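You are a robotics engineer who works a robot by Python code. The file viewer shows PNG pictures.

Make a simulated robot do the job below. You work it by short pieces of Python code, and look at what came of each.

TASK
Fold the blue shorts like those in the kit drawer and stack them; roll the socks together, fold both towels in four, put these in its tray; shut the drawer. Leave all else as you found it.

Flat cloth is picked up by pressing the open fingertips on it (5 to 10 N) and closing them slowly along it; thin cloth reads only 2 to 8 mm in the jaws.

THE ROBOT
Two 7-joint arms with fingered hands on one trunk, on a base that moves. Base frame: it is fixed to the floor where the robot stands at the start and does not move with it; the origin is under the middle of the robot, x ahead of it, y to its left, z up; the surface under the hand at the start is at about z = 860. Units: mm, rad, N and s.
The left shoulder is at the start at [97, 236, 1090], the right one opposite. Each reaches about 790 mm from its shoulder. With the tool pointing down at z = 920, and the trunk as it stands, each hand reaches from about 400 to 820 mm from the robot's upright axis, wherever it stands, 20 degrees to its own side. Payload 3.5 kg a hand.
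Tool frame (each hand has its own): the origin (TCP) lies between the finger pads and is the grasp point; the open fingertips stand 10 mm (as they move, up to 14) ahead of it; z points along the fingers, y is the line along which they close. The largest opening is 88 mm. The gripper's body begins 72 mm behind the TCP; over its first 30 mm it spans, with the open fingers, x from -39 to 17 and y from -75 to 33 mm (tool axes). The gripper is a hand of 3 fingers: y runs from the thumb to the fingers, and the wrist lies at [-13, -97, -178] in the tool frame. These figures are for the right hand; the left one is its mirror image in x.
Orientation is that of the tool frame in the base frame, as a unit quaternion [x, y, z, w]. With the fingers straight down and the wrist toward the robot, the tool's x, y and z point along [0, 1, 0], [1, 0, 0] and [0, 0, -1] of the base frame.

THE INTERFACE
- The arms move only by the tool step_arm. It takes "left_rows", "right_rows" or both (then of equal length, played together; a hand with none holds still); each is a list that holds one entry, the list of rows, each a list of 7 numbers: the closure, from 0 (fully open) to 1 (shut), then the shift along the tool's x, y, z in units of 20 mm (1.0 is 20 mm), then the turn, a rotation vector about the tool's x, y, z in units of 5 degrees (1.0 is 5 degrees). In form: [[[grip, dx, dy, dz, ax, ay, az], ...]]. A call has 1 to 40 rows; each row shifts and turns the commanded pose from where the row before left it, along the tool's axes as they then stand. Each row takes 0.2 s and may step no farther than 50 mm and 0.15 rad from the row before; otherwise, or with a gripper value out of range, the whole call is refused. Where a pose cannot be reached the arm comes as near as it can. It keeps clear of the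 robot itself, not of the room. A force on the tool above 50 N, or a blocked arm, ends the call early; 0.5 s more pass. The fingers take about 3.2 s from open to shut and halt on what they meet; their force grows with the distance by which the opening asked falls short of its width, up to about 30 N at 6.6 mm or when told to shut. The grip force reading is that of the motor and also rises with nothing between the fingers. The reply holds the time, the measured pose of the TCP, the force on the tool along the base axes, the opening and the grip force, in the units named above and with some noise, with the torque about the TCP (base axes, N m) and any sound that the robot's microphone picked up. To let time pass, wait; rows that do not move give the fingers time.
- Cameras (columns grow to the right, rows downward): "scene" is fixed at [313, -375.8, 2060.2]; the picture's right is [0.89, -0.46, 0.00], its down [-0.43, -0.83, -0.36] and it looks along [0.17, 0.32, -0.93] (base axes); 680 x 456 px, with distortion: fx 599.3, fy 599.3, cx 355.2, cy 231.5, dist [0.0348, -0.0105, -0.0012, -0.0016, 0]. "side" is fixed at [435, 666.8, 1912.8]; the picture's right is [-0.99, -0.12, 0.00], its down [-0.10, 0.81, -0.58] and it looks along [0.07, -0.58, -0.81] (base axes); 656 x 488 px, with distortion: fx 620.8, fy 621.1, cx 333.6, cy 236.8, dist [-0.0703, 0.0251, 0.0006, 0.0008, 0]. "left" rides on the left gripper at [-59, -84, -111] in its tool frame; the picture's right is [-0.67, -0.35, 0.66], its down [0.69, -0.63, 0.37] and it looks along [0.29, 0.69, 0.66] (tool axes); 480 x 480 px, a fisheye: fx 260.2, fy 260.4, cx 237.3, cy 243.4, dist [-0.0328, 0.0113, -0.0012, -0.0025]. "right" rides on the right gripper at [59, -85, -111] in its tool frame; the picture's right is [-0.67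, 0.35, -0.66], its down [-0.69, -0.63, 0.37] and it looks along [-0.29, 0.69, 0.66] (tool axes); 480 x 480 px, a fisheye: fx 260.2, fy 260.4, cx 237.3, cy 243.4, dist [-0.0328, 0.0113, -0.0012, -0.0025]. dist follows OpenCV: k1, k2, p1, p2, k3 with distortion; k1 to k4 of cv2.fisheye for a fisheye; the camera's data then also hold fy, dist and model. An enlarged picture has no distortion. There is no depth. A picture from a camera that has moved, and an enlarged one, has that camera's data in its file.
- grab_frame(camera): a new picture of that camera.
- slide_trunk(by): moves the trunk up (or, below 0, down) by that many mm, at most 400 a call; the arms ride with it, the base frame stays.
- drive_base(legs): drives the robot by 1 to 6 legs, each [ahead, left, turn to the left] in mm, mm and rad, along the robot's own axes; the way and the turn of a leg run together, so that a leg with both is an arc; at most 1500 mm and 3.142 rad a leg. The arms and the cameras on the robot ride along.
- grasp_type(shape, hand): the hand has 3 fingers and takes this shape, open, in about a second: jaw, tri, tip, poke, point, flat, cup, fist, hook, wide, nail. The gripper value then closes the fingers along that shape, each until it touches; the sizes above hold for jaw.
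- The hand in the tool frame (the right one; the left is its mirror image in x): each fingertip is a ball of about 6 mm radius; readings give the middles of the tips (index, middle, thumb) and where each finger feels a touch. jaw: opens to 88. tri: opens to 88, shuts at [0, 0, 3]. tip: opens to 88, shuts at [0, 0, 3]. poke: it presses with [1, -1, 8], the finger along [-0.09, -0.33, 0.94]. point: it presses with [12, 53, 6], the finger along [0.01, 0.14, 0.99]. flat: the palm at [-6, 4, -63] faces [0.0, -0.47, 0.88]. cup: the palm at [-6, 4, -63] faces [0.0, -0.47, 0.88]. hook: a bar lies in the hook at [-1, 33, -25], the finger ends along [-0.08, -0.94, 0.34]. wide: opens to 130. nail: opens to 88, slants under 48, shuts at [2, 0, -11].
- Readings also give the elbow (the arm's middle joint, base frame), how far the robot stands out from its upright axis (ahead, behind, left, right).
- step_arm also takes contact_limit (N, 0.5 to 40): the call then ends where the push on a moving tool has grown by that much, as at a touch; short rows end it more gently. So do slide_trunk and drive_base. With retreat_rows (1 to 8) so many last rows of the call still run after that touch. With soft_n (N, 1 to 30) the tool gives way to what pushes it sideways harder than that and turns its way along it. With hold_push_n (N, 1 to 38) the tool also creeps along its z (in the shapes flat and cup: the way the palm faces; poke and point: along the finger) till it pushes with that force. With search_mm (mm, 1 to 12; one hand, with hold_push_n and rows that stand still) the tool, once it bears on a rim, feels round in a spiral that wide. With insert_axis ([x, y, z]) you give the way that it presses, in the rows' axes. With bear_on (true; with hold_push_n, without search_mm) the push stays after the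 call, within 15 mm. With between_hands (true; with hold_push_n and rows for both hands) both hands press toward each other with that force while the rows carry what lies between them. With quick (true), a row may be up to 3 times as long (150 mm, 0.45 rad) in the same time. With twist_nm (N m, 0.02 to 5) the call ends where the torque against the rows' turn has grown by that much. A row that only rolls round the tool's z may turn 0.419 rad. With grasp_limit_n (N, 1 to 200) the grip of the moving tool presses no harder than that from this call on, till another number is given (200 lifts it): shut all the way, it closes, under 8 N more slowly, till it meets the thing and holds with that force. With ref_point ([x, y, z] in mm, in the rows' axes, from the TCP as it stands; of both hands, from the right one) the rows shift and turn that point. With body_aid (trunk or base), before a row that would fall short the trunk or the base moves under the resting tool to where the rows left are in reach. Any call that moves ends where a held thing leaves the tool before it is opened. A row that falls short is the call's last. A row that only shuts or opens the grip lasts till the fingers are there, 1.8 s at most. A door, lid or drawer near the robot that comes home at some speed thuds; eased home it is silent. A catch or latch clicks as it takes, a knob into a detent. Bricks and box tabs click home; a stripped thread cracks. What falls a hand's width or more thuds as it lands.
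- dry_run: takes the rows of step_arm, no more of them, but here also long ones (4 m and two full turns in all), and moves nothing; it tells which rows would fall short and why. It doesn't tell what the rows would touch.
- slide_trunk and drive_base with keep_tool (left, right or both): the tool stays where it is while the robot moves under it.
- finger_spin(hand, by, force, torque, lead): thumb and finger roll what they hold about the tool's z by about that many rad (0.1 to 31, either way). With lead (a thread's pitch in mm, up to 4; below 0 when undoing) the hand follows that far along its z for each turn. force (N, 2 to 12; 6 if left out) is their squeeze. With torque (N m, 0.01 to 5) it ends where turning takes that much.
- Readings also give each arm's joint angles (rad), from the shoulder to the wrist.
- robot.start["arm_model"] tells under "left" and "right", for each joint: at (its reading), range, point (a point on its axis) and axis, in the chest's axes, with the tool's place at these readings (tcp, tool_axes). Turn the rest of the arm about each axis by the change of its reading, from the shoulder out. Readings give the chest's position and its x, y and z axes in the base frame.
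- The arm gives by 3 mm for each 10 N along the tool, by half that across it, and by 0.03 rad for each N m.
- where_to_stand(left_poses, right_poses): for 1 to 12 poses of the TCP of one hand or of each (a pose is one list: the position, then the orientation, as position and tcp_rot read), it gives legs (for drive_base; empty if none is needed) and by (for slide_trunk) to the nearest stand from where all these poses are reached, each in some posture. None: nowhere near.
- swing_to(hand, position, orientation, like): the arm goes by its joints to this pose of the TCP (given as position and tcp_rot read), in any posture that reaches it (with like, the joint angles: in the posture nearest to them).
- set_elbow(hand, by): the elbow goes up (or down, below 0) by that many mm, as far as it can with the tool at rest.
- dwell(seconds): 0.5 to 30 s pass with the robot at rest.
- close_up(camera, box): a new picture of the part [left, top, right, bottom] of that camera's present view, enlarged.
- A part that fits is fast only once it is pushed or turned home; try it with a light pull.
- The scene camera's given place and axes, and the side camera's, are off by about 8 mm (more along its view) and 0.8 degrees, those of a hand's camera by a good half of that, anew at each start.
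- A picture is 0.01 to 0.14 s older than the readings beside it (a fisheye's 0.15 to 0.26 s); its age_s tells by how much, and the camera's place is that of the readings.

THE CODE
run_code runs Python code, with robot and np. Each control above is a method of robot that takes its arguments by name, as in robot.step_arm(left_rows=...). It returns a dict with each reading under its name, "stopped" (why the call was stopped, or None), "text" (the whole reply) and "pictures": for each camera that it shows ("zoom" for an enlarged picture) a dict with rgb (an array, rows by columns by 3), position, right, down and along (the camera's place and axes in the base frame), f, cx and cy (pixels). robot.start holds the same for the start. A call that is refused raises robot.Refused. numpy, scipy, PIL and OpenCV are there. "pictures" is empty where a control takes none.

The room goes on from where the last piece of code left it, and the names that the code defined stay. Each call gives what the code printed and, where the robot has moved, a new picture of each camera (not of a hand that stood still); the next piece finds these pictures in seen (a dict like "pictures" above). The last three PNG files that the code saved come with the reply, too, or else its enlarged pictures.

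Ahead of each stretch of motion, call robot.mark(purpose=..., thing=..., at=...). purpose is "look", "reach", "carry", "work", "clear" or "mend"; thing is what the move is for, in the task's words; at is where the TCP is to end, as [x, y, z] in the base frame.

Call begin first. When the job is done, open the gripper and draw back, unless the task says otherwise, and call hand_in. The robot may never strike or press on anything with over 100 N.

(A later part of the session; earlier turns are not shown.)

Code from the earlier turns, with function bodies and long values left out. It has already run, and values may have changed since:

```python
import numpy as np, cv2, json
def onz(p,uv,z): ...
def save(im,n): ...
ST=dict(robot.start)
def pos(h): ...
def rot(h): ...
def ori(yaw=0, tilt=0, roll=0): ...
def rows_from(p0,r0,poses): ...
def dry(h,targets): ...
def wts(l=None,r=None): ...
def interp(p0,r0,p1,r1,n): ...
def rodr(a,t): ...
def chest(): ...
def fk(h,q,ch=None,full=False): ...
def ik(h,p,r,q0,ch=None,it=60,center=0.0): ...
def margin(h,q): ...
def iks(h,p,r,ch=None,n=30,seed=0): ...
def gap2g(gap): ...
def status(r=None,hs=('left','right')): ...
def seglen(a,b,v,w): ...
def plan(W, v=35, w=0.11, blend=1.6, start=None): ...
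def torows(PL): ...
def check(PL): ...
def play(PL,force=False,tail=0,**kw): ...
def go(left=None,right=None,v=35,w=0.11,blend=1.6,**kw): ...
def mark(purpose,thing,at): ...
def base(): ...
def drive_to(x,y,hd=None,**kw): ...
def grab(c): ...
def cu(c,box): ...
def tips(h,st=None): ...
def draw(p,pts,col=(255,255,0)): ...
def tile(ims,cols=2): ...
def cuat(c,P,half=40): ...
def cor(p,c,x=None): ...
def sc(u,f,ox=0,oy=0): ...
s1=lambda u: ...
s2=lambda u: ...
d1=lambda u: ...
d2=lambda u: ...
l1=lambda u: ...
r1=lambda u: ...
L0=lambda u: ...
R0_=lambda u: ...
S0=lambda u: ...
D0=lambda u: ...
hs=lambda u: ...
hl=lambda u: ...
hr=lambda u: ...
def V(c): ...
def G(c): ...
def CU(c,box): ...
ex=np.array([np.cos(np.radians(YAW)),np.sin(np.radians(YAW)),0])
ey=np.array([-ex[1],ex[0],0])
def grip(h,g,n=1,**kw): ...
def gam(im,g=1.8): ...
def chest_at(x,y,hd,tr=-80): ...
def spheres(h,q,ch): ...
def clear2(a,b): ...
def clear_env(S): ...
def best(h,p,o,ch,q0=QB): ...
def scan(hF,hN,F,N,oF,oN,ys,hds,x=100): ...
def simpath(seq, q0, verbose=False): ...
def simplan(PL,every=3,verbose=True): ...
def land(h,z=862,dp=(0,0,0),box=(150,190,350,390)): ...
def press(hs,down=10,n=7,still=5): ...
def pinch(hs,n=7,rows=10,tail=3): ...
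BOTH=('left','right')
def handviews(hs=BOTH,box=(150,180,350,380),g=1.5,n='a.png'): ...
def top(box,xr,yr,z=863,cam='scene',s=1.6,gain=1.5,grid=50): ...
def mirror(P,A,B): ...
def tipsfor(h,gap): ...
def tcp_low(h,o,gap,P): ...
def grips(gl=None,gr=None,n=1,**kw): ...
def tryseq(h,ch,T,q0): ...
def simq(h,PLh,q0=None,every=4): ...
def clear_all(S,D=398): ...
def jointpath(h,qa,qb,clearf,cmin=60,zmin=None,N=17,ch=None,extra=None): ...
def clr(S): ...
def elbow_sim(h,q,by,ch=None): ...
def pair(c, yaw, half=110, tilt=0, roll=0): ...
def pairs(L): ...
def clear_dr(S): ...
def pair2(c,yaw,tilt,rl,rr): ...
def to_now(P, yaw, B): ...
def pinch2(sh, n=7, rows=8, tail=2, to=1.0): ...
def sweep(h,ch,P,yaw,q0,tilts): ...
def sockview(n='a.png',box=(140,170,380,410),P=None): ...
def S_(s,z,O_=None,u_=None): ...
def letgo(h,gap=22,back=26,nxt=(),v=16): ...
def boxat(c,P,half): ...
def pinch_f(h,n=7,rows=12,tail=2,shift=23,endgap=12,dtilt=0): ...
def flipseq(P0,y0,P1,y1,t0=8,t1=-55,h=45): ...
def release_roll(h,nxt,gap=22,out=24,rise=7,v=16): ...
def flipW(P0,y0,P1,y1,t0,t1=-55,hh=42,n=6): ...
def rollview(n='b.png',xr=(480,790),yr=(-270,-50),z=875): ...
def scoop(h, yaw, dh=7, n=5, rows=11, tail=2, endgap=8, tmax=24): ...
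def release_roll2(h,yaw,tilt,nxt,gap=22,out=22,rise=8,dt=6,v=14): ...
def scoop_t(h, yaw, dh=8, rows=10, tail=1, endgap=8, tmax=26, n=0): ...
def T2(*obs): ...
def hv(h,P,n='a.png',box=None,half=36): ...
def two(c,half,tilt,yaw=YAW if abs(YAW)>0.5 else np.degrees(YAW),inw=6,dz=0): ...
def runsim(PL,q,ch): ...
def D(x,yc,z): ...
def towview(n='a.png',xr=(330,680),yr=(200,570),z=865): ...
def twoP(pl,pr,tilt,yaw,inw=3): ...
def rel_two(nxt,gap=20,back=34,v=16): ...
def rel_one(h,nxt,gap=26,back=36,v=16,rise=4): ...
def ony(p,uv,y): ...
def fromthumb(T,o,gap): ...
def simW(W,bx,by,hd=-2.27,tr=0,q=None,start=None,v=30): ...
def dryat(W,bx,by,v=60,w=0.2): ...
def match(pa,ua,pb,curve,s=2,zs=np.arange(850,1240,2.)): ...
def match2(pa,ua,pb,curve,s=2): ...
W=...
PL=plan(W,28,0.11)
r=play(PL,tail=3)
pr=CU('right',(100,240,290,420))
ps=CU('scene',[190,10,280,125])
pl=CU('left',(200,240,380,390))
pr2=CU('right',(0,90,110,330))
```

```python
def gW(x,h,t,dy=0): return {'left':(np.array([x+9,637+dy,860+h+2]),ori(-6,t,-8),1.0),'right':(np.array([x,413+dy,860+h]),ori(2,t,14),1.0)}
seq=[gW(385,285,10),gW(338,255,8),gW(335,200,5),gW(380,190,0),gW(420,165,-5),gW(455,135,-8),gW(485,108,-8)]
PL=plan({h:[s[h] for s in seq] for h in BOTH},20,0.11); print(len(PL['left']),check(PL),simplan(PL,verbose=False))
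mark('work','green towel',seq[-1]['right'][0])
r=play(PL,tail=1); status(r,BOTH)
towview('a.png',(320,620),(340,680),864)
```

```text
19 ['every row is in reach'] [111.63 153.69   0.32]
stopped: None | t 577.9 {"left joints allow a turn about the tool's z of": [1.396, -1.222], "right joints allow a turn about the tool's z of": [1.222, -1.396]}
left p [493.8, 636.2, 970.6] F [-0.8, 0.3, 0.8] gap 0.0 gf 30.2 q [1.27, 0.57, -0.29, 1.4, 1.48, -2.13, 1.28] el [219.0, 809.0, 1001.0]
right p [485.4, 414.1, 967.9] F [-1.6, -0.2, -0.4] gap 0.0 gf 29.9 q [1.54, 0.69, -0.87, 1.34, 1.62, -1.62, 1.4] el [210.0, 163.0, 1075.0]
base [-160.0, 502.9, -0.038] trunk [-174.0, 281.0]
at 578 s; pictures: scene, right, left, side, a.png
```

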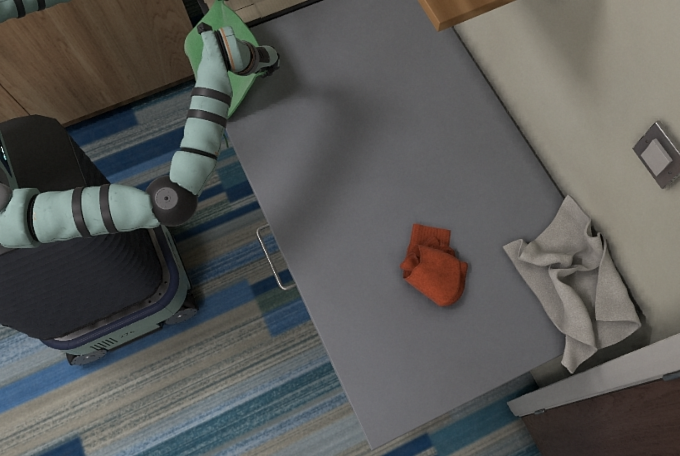

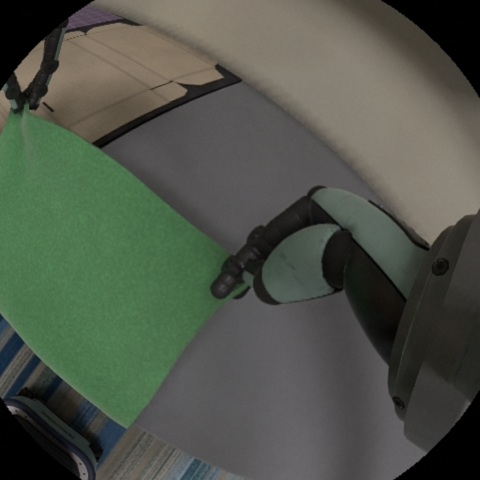

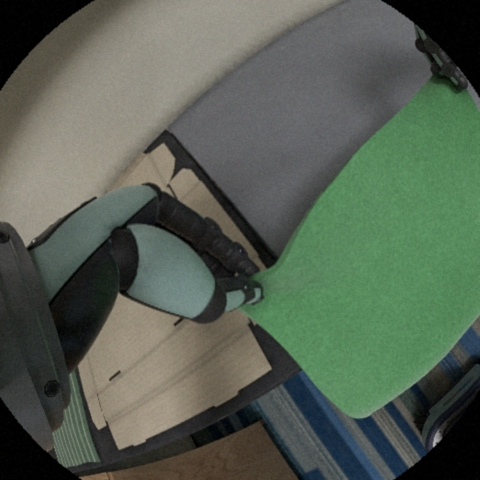

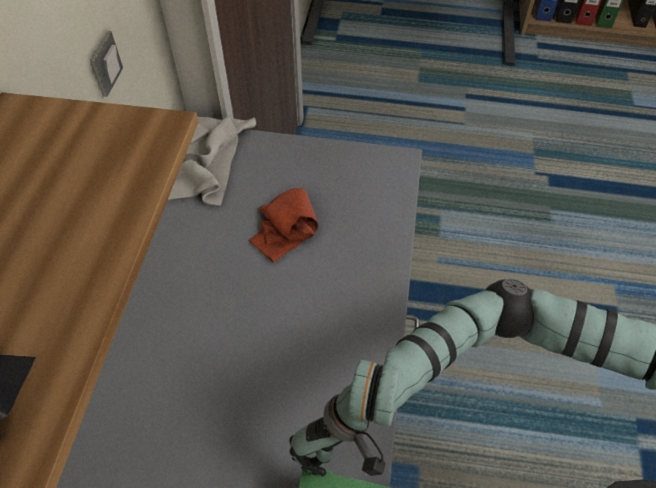

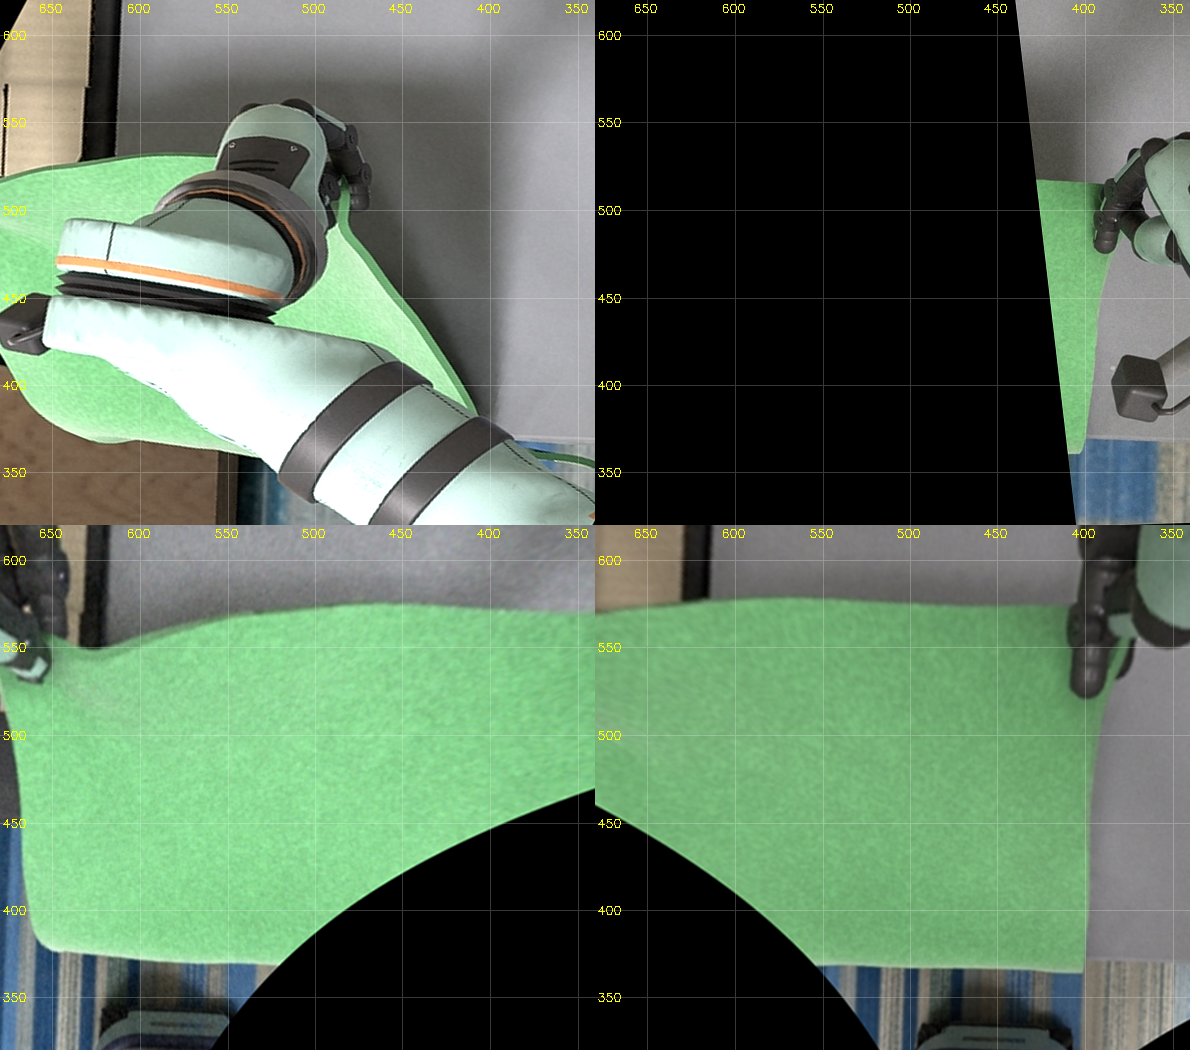

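```python
seq=[gW(520,85,-12,-16),gW(548,68,-15,-24)]
PL=plan({h:[s[h] for s in seq] for h in BOTH},14,0.11)
mark('work','green towel',seq[-1]['right'][0])
r=play(PL,tail=1); status(r,BOTH)
towview('a.png',(320,620),(340,680),864)
```

```text
stopped: None | t 580.7 {"left joints allow a turn about the tool's z of": [0.524, -0.524], "right joints allow a turn about the tool's z of": [0.349, -0.524]}
left p [558.3, 613.7, 929.7] F [-0.8, 0.2, 2.1] gap 0.0 gf 30.2 q [1.51, 0.41, -0.35, 0.73, 1.28, -1.81, 0.9] el [242.0, 740.0, 1052.0]
right p [548.8, 388.2, 928.7] F [-2.5, 1.0, -1.1] gap 0.0 gf 29.9 q [1.64, 0.46, -0.84, 0.67, 1.65, -1.55, 0.97] el [227.0, 237.0, 1083.0]
base [-160.0, 502.9, -0.038] trunk [-174.0, 281.0]
at 581 s; pictures: scene, right, left, side, a.png
```

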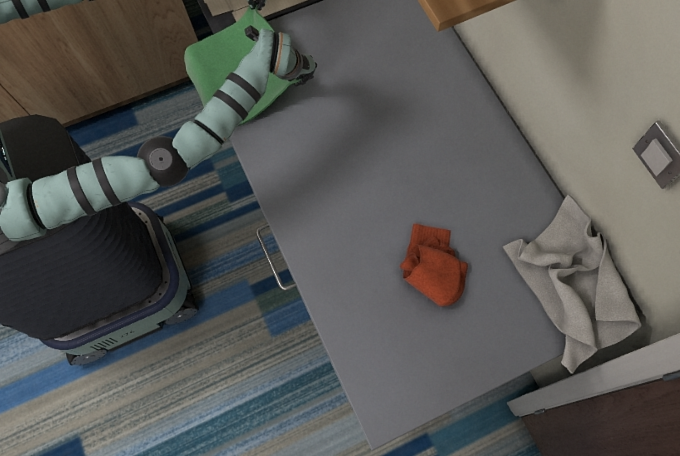

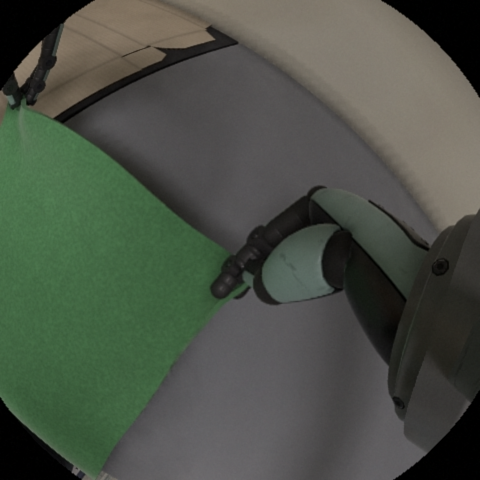

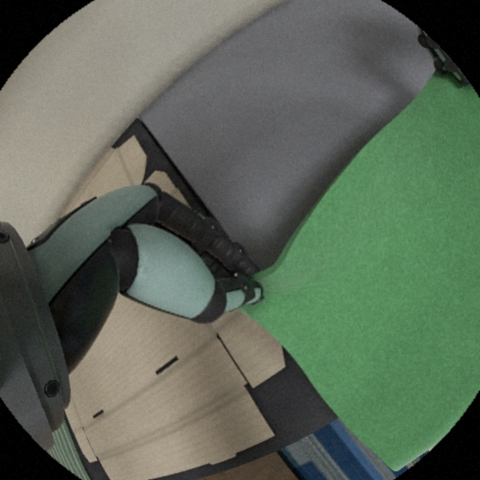

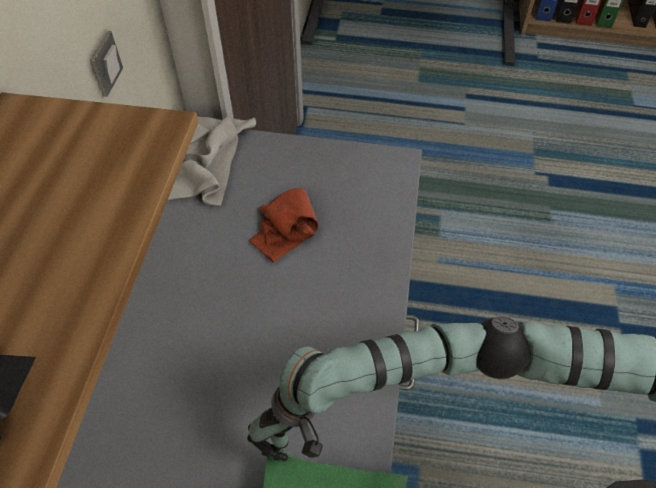

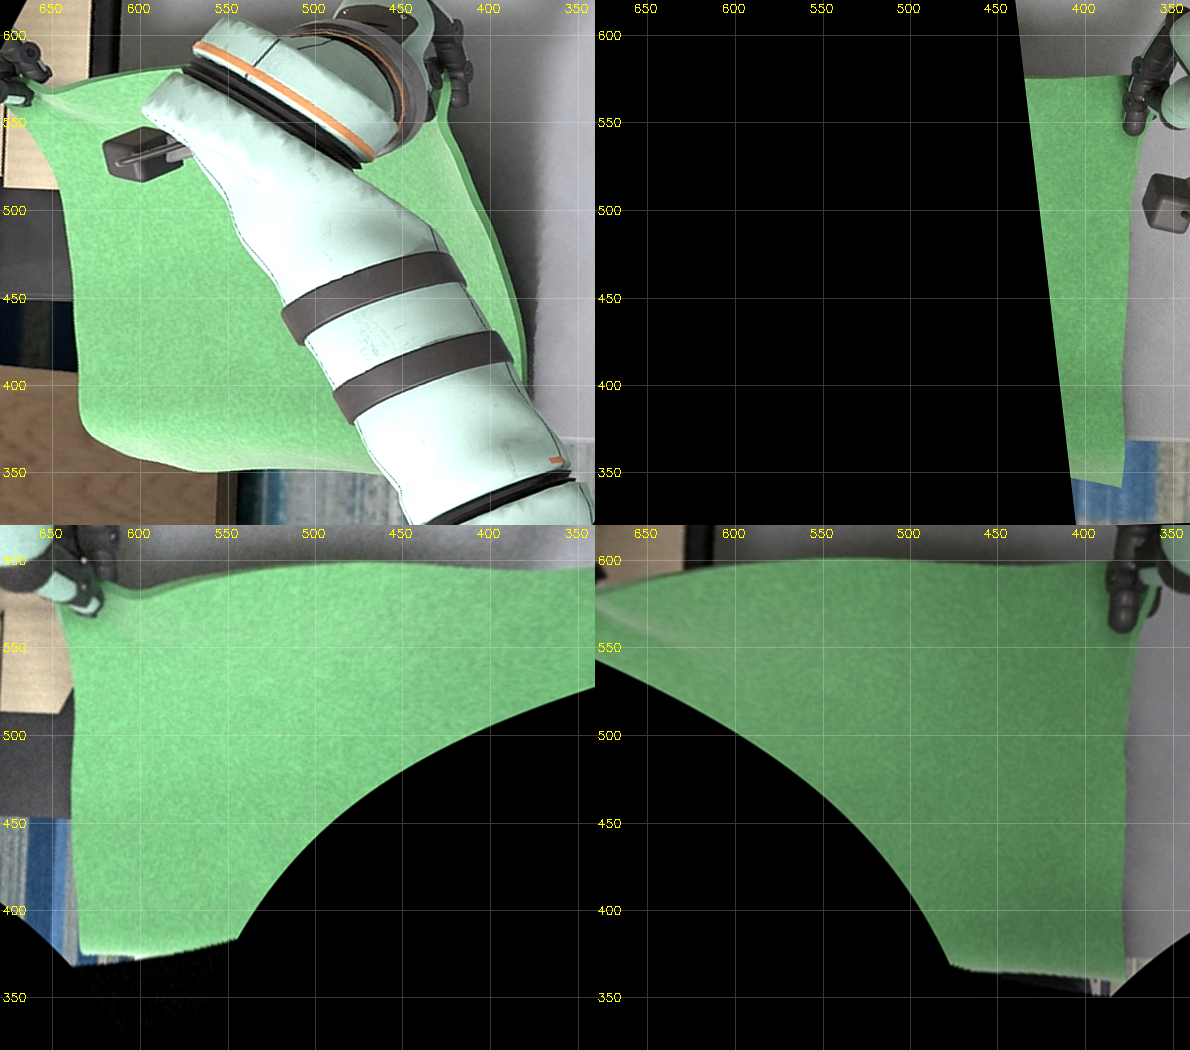

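```python
ps=CU('scene',[170,25,260,135]); pd=CU('side',[350,440,430,488])
save(cv2.resize(gam(ps['rgb'],1.5),None,fx=2,fy=2),'a.png'); save(cv2.resize(gam(pd['rgb'],1.5),None,fx=1.5,fy=1.5),'b.png')
```

```text
at 581 s; pictures: a.png, b.png
```

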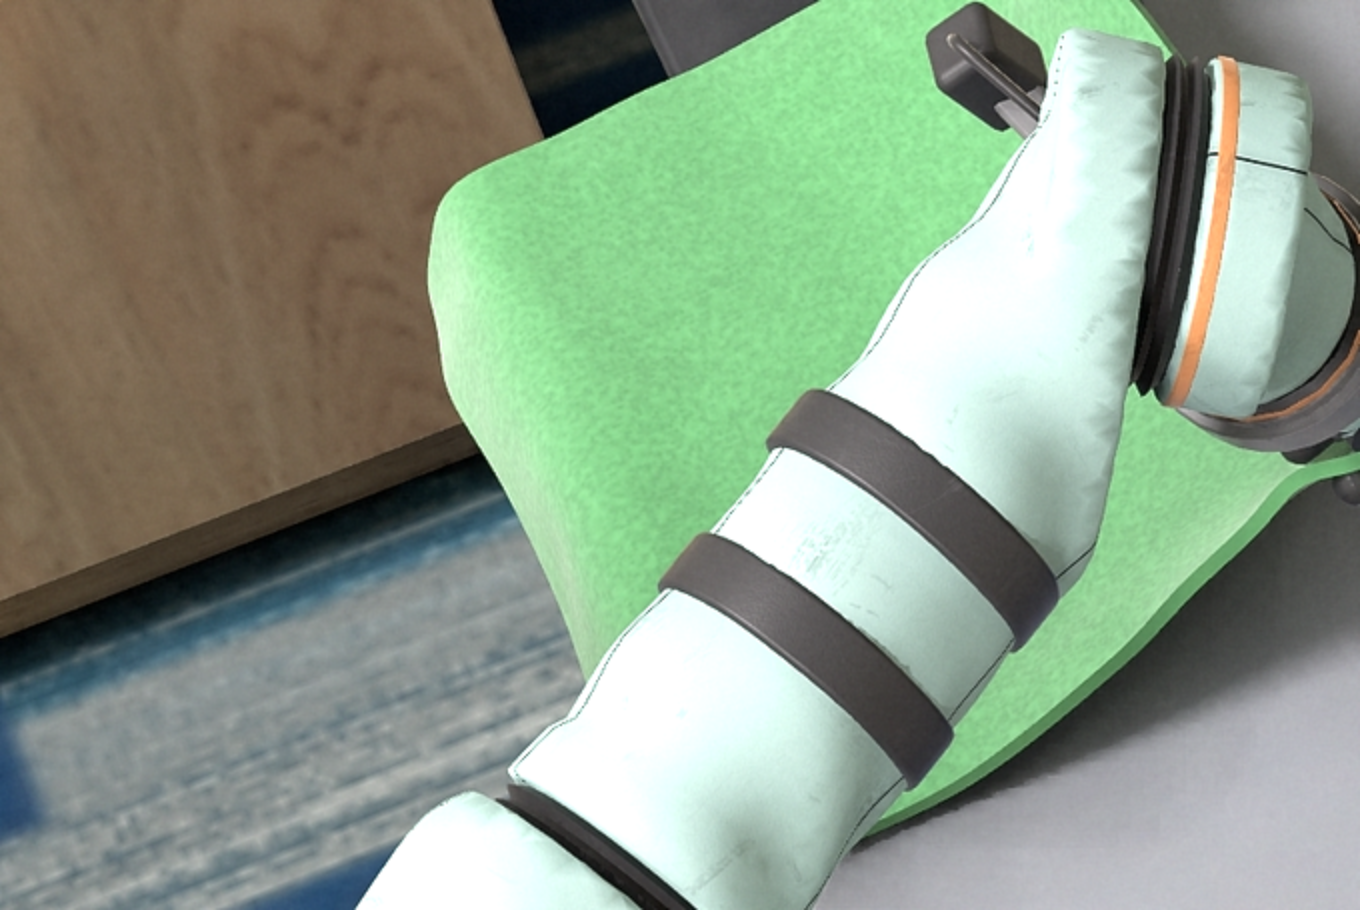

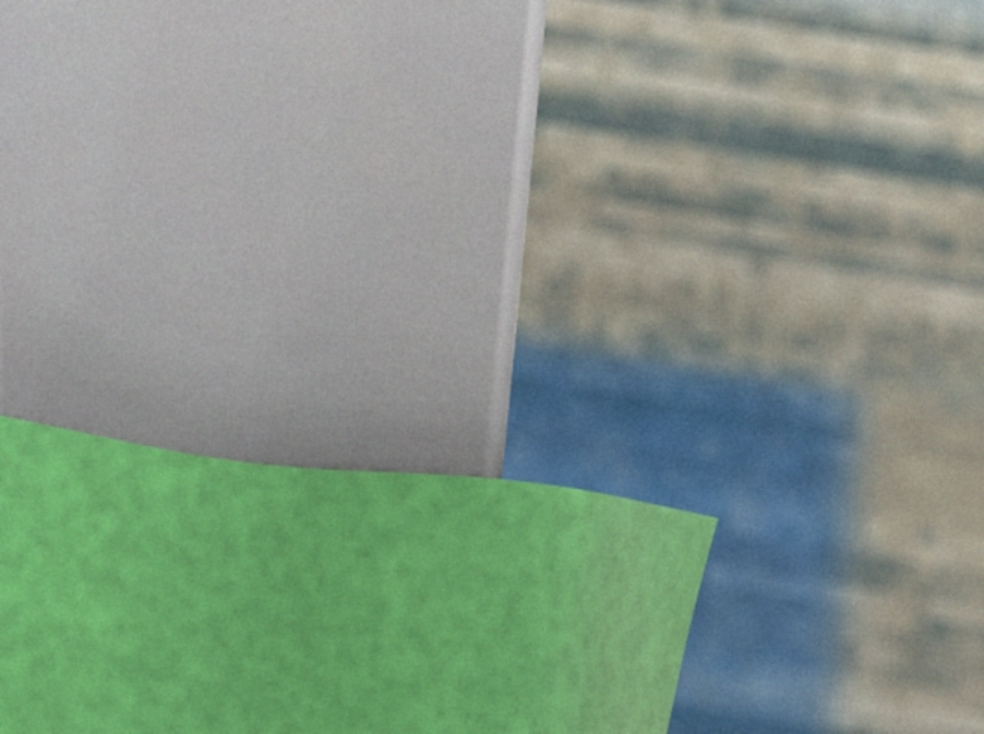

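```python
def gW2(xl,xr,h,t,dy=-24): return {'left':(np.array([xl,637+dy,860+h+1]),ori(-6,t,-6),1.0),'right':(np.array([xr,413+dy,860+h]),ori(2,t,10),1.0)}
seq=[gW2(583,564,62,-4),gW2(560,545,80,0),gW2(520,510,93,8),gW2(475,467,92,18),gW2(432,425,76,30),gW2(398,392,50,40)]
P1=plan({h:[seq[0][h]] for h in BOTH},10,0.11); P2=plan({h:[s[h] for s in seq[1:]] for h in BOTH},17,0.11,start={h:P1[h][-1] for h in BOTH})
PL={h:P1[h]+P2[h] for h in BOTH}; print(len(PL['left']),check(PL),simplan(PL,verbose=False))
mark('work','green towel',seq[-1]['right'][0])
r=play(PL,tail=1); status(r,BOTH)
towview('a.png',(300,560),(340,680),866)
```

```text
19 ['every row is in reach'] [100.44  75.43   0.27]
stopped: None | t 585.9 {"left joints allow a turn about the tool's z of": [1.222, -1.047], "right joints allow a turn about the tool's z of": [1.571, -5.585]}
left p [397.2, 612.9, 911.5] F [2.3, -0.3, 1.6] gap 0.0 gf 29.7 q [0.57, 0.63, -0.48, 2.25, 0.25, -1.35, 1.3] el [71.0, 880.0, 860.0]
right p [392.0, 388.6, 909.8] F [-0.1, 0.9, 1.8] gap 0.0 gf 30.0 q [0.95, 0.89, -0.96, 2.21, 0.24, -1.42, 1.88] el [112.0, 68.0, 957.0]
base [-160.0, 502.9, -0.038] trunk [-174.0, 281.0]
at 586 s; pictures: scene, right, left, side, a.png
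```

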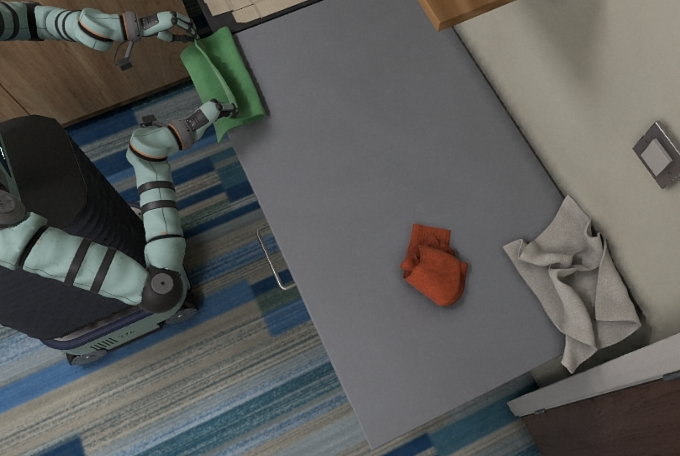

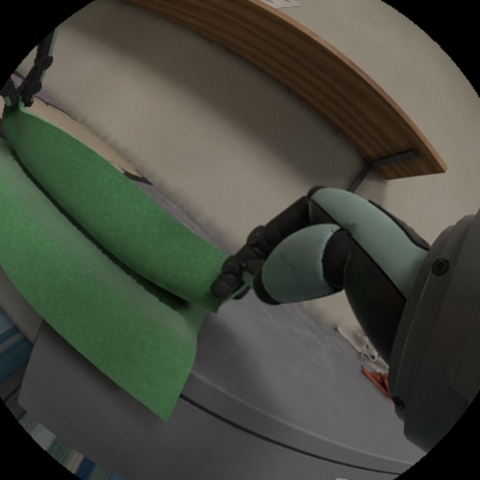

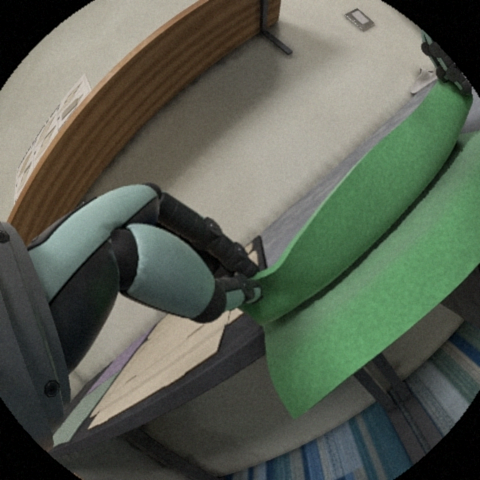

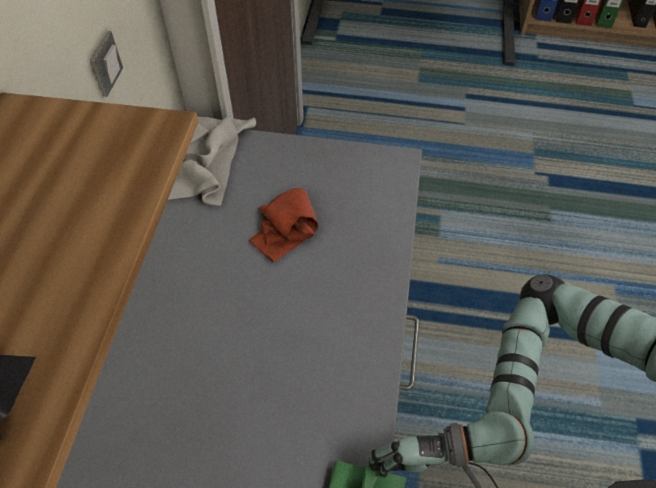

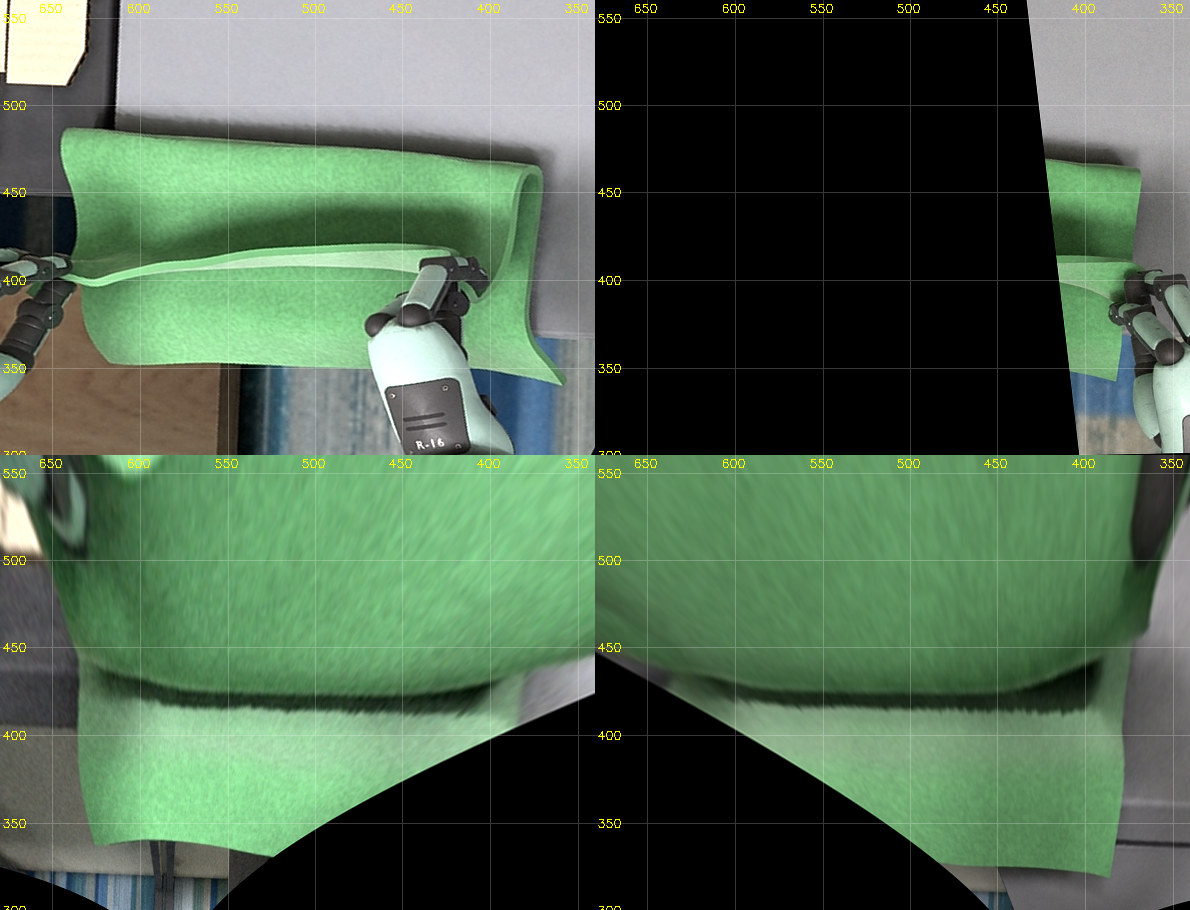

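```python
pr=G('right'); pl=G('left'); ps=CU('scene',[170,25,280,150]); pd=CU('side',[320,440,430,488])
save(cv2.resize(gam(ps['rgb'],1.5),None,fx=2,fy=2),'a.png')
seq=[gW2(445,436,100,25),gW2(540,526,92,8),gW2(608,590,52,0),gW2(575,560,90,2),gW2(520,510,108,10),gW2(470,462,104,20),gW2(425,417,80,32),gW2(372,364,28,46)]
for b in [(-115,435),(-125,450),(-160,503)]:
    print(b,[s[:200] for s in dryat({h:[s[h] for s in seq] for h in BOTH},*b,v=25)])
    Wl=[((380,660,900),ori(-40,40),.7),((425,665,885),ori(-90,42),.7),((425,628,866),ori(-90,42),1),((425,590,950),ori(-90,25),1),((422,500,985),ori(-90,0),1),((418,420,940),ori(-90,-25),1),((416,390,888),ori(-90,-45),1)]
    print('   2nd',[s[:200] for s in dryat({'left':Wl},*b,v=40)])
```

```text
(-115, 435) ['every row is in reach']
   2nd ['every row is in reach']
(-125, 450) ['every row is in reach']
   2nd ['every row is in reach']
(-160, 503) ['every row is in reach']
   2nd ["left hand would fall short: row 17, 18, 19 (row 17: the arm would meet the robot's body; short by 6.0 mm and 0.035 rad; no clear posture reaches the last pose from here; it does with the base 71.0 mm "]
at 586 s; pictures: scene, side, a.png
```

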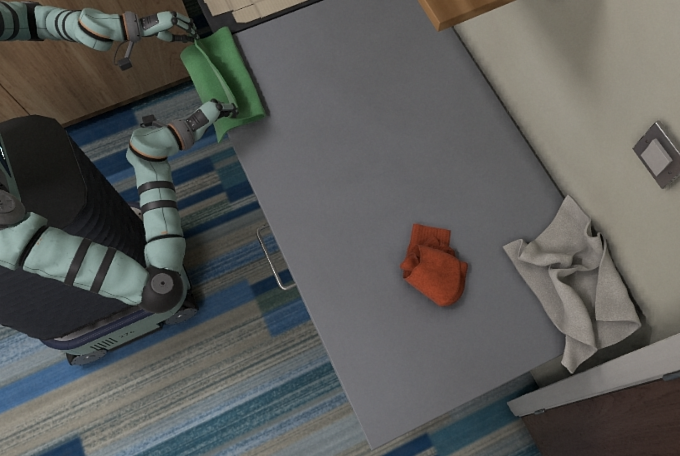

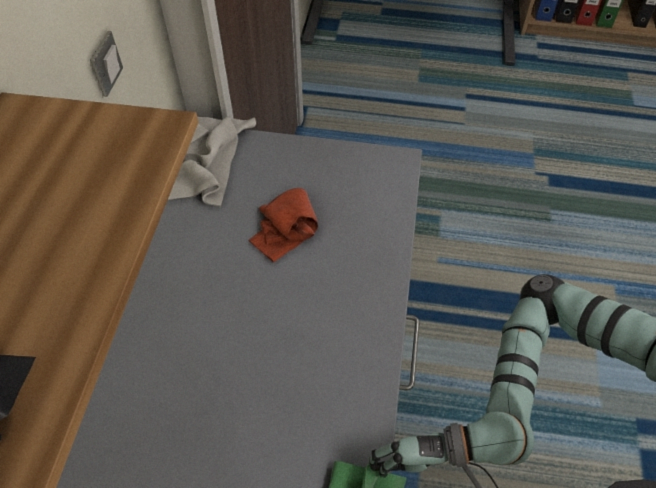

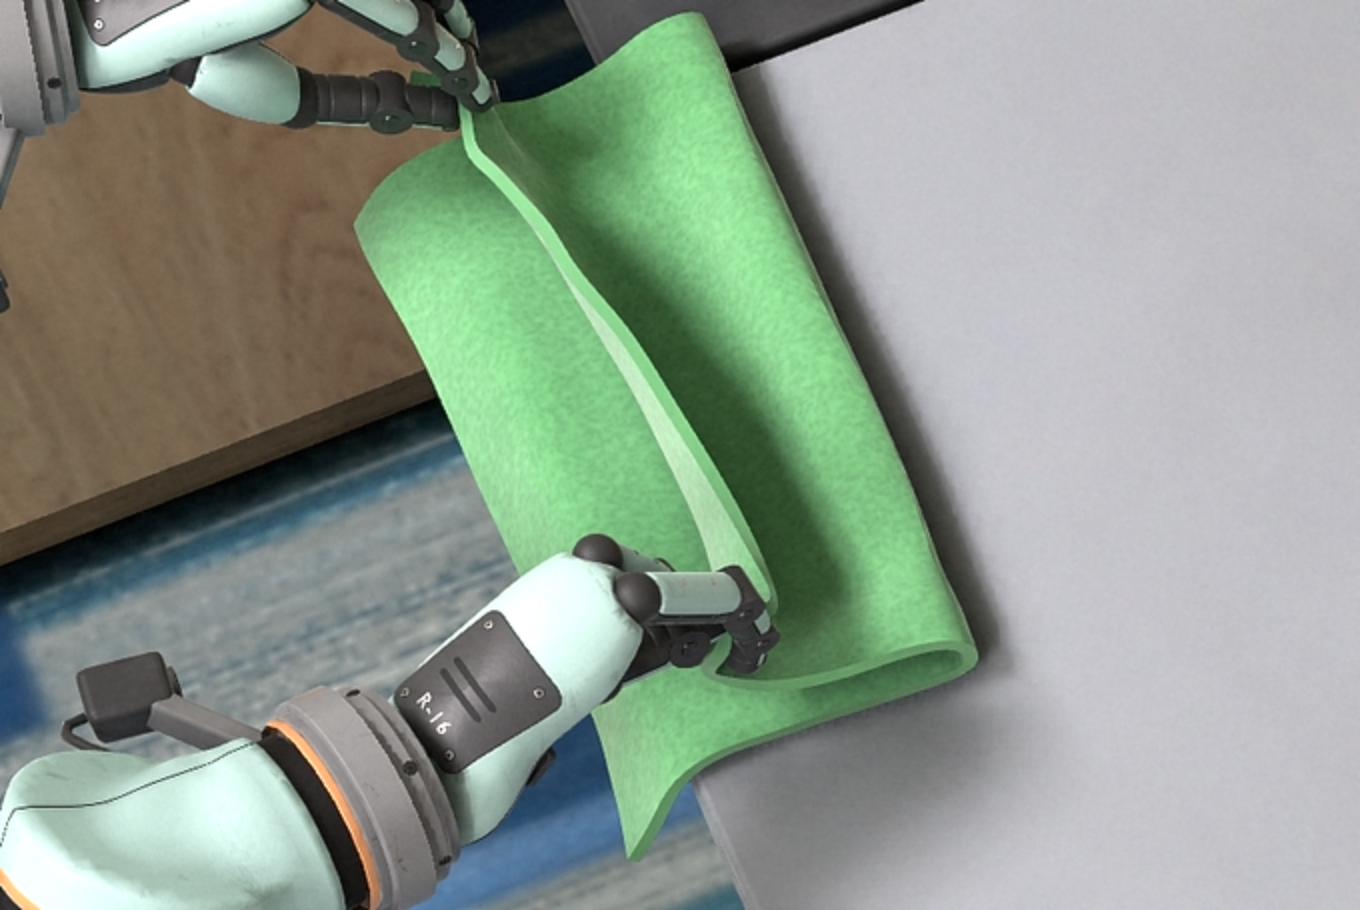

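```python
mark('work','green towel',(392,389,910))
r=drive_to(-122,445,np.radians(-2.27),keep_tool='both'); status(r,BOTH)
seqA=[gW2(445,436,92,25),gW2(540,526,85,8),gW2(606,590,52,0)]
seqB=[gW2(575,560,86,2),gW2(520,510,104,10),gW2(470,462,98,20),gW2(428,420,72,32),gW2(398,391,44,42)]
P1=plan({h:[s[h] for s in seqA] for h in BOTH},22,0.11); P2=plan({h:[s[h] for s in seqB] for h in BOTH},19,0.11,start={h:P1[h][-1] for h in BOTH})
PL={h:P1[h]+P2[h] for h in BOTH}; print(len(PL['left']),check(PL),simplan(PL,verbose=False))
r=play(PL,tail=1); status(r,BOTH)
ps=CU('scene',[170,15,290,150]); save(cv2.resize(gam(ps['rgb'],1.5),None,fx=2,fy=2),'a.png')
```

```text
stopped: None | t 588.2 {}
left p [396.7, 613.4, 911.8] F [3.6, -0.8, 0.2] gap 0.0 gf 30.2 q [0.37, 0.8, -0.34, 2.4, 0.3, -1.25, 1.3] el [54.0, 877.0, 876.0]
right p [390.5, 389.6, 909.7] F [1.5, 0.1, 0.3] gap 0.0 gf 29.7 q [0.93, 0.67, -1.0, 2.25, 0.23, -1.68, 1.89] el [161.0, 62.0, 917.0]
base [-121.7, 440.6, -0.041] trunk [-174.0, 281.0]
28 ['every row is in reach'] [101.36  68.73   0.14]
stopped: None | t 594.3 {"left joints allow a turn about the tool's z of": [1.222, -1.222], "right joints allow a turn about the tool's z of": [1.222, -3.665]}
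left p [397.5, 612.8, 905.2] F [4.1, -1.5, 1.2] gap 0.0 gf 30.6 q [0.33, 0.78, -0.35, 2.39, 0.2, -1.16, 1.28] el [43.0, 874.0, 869.0]
right p [391.0, 389.2, 903.4] F [1.0, 1.4, 1.3] gap 0.0 gf 30.3 q [0.92, 0.67, -1.02, 2.24, 0.14, -1.64, 1.89] el [156.0, 60.0, 913.0]
base [-121.7, 440.7, -0.041] trunk [-174.0, 281.0]
at 594 s; pictures: scene, right, left, side, a.png
```

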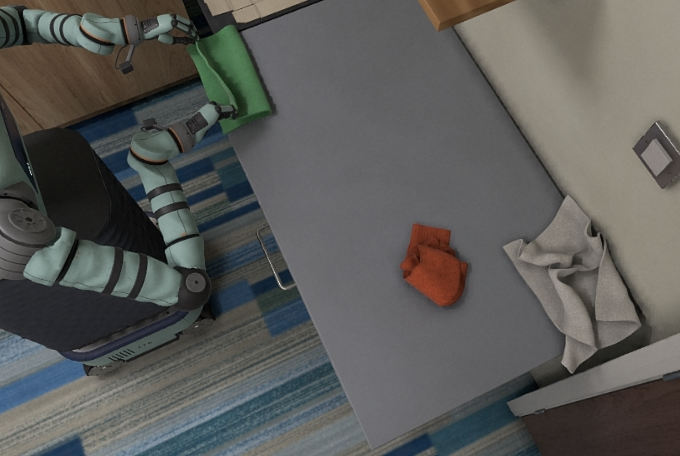

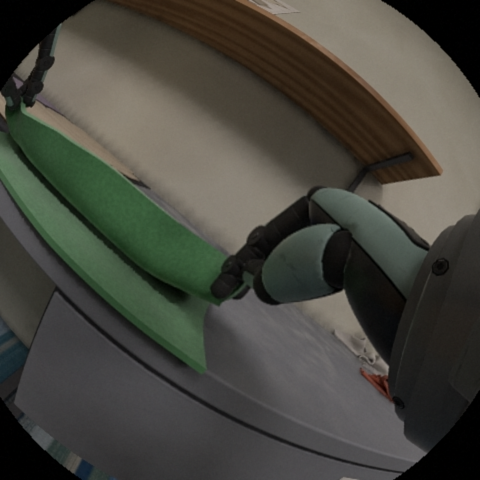

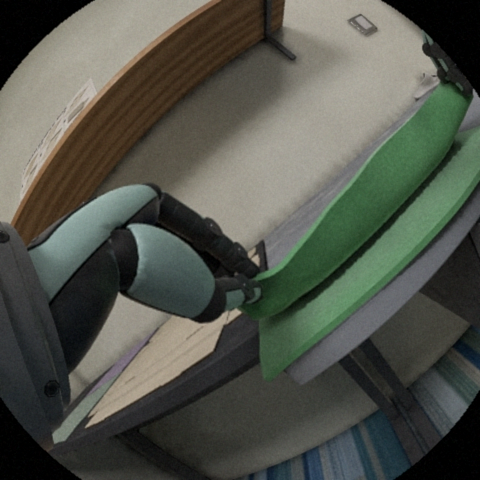

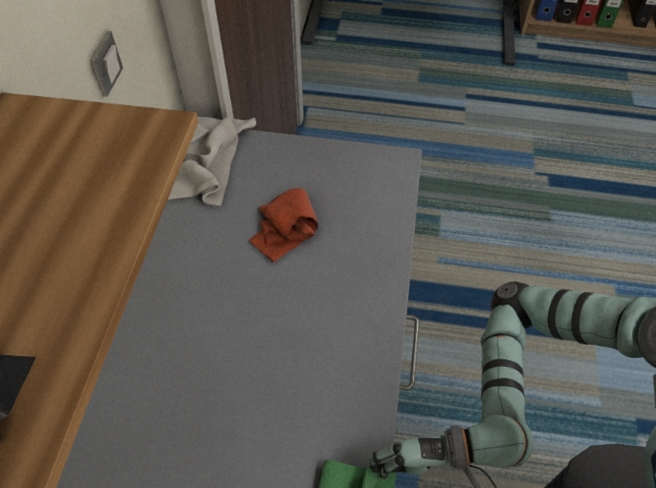

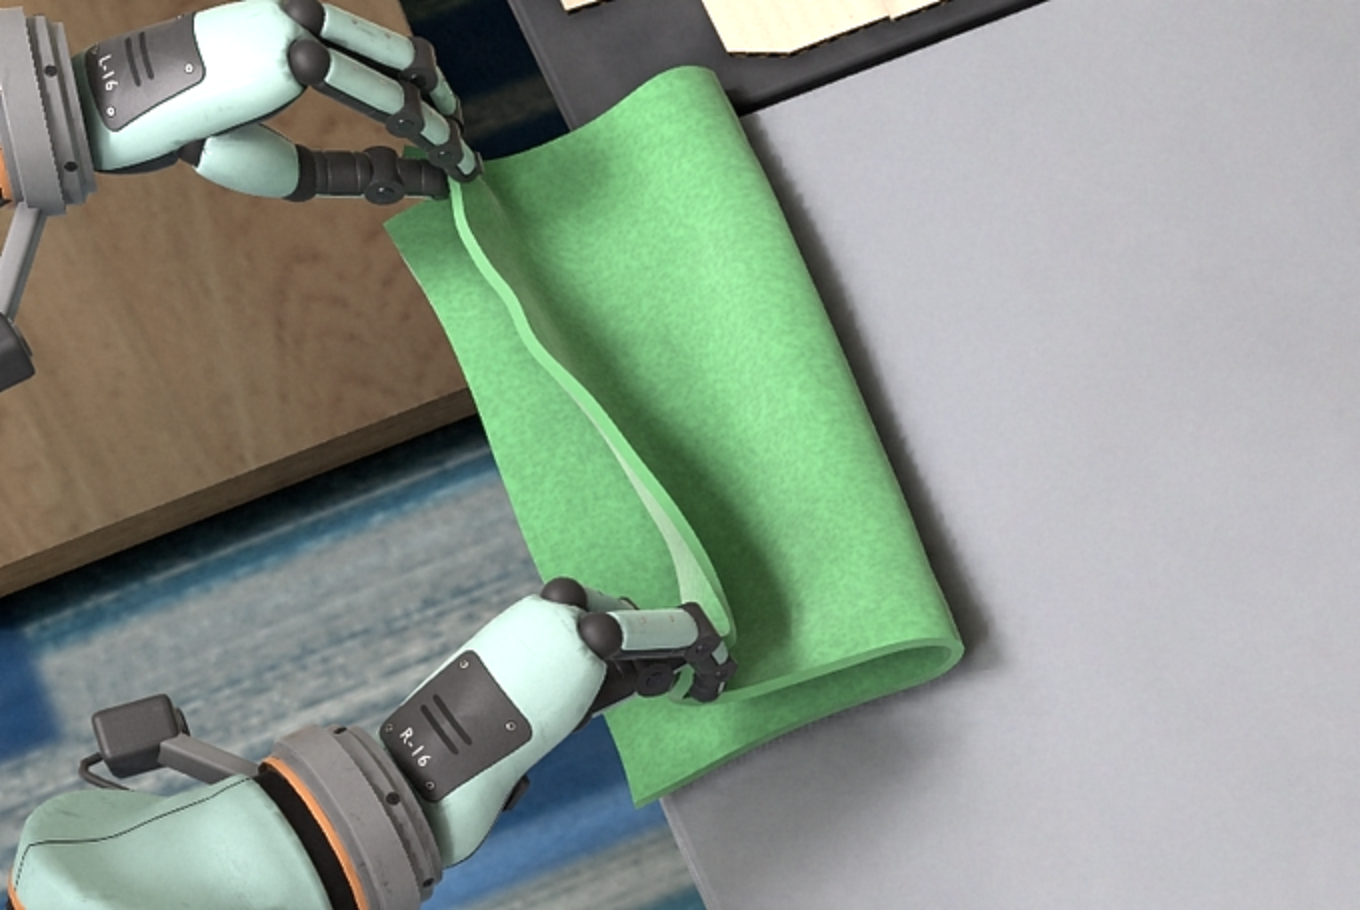

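```python
pr=G('right'); pl=G('left')
print('low right',T2((pr,(205,373),1),(ps,(638,806),2)),'low left',T2((pl,(264,380),1),(ps,(384,225),2)))
W={'left':[((381,620,886),ori(-6,55,-4),1.0)],'right':[((373,390,885),ori(2,55,8),1.0)]}
mark('work','green towel',W['right'][0][0])
r=go(**W,v=10,tail=1); status(r,BOTH)
ps=CU('scene',[170,15,290,150]); save(cv2.resize(gam(ps['rgb'],1.5),None,fx=2,fy=2),'a.png')
```

```text
low right (array([360.6, 373.4, 863.5]), [0.1, 0.1]) low left (array([373.8, 634.9, 861.9]), [1.2, 1.2])
stopped: None | t 595.9 {"left joints allow a turn about the tool's z of": [1.571, -1.047], "right joints allow a turn about the tool's z of": [1.222, -2.793]}
left p [381.1, 619.8, 885.9] F [3.2, -2.6, 1.8] gap 0.0 gf 30.0 q [0.12, 0.67, -0.37, 2.33, -0.41, -0.81, 1.35] el [-22.0, 856.0, 842.0]
right p [373.0, 390.4, 885.7] F [1.7, 1.9, 3.1] gap 0.0 gf 30.0 q [0.84, 0.65, -1.19, 2.19, -0.29, -1.63, 2.02] el [136.0, 62.0, 892.0]
base [-121.7, 440.7, -0.041] trunk [-174.0, 281.0]
at 596 s; pictures: scene, right, left, side, a.png
```

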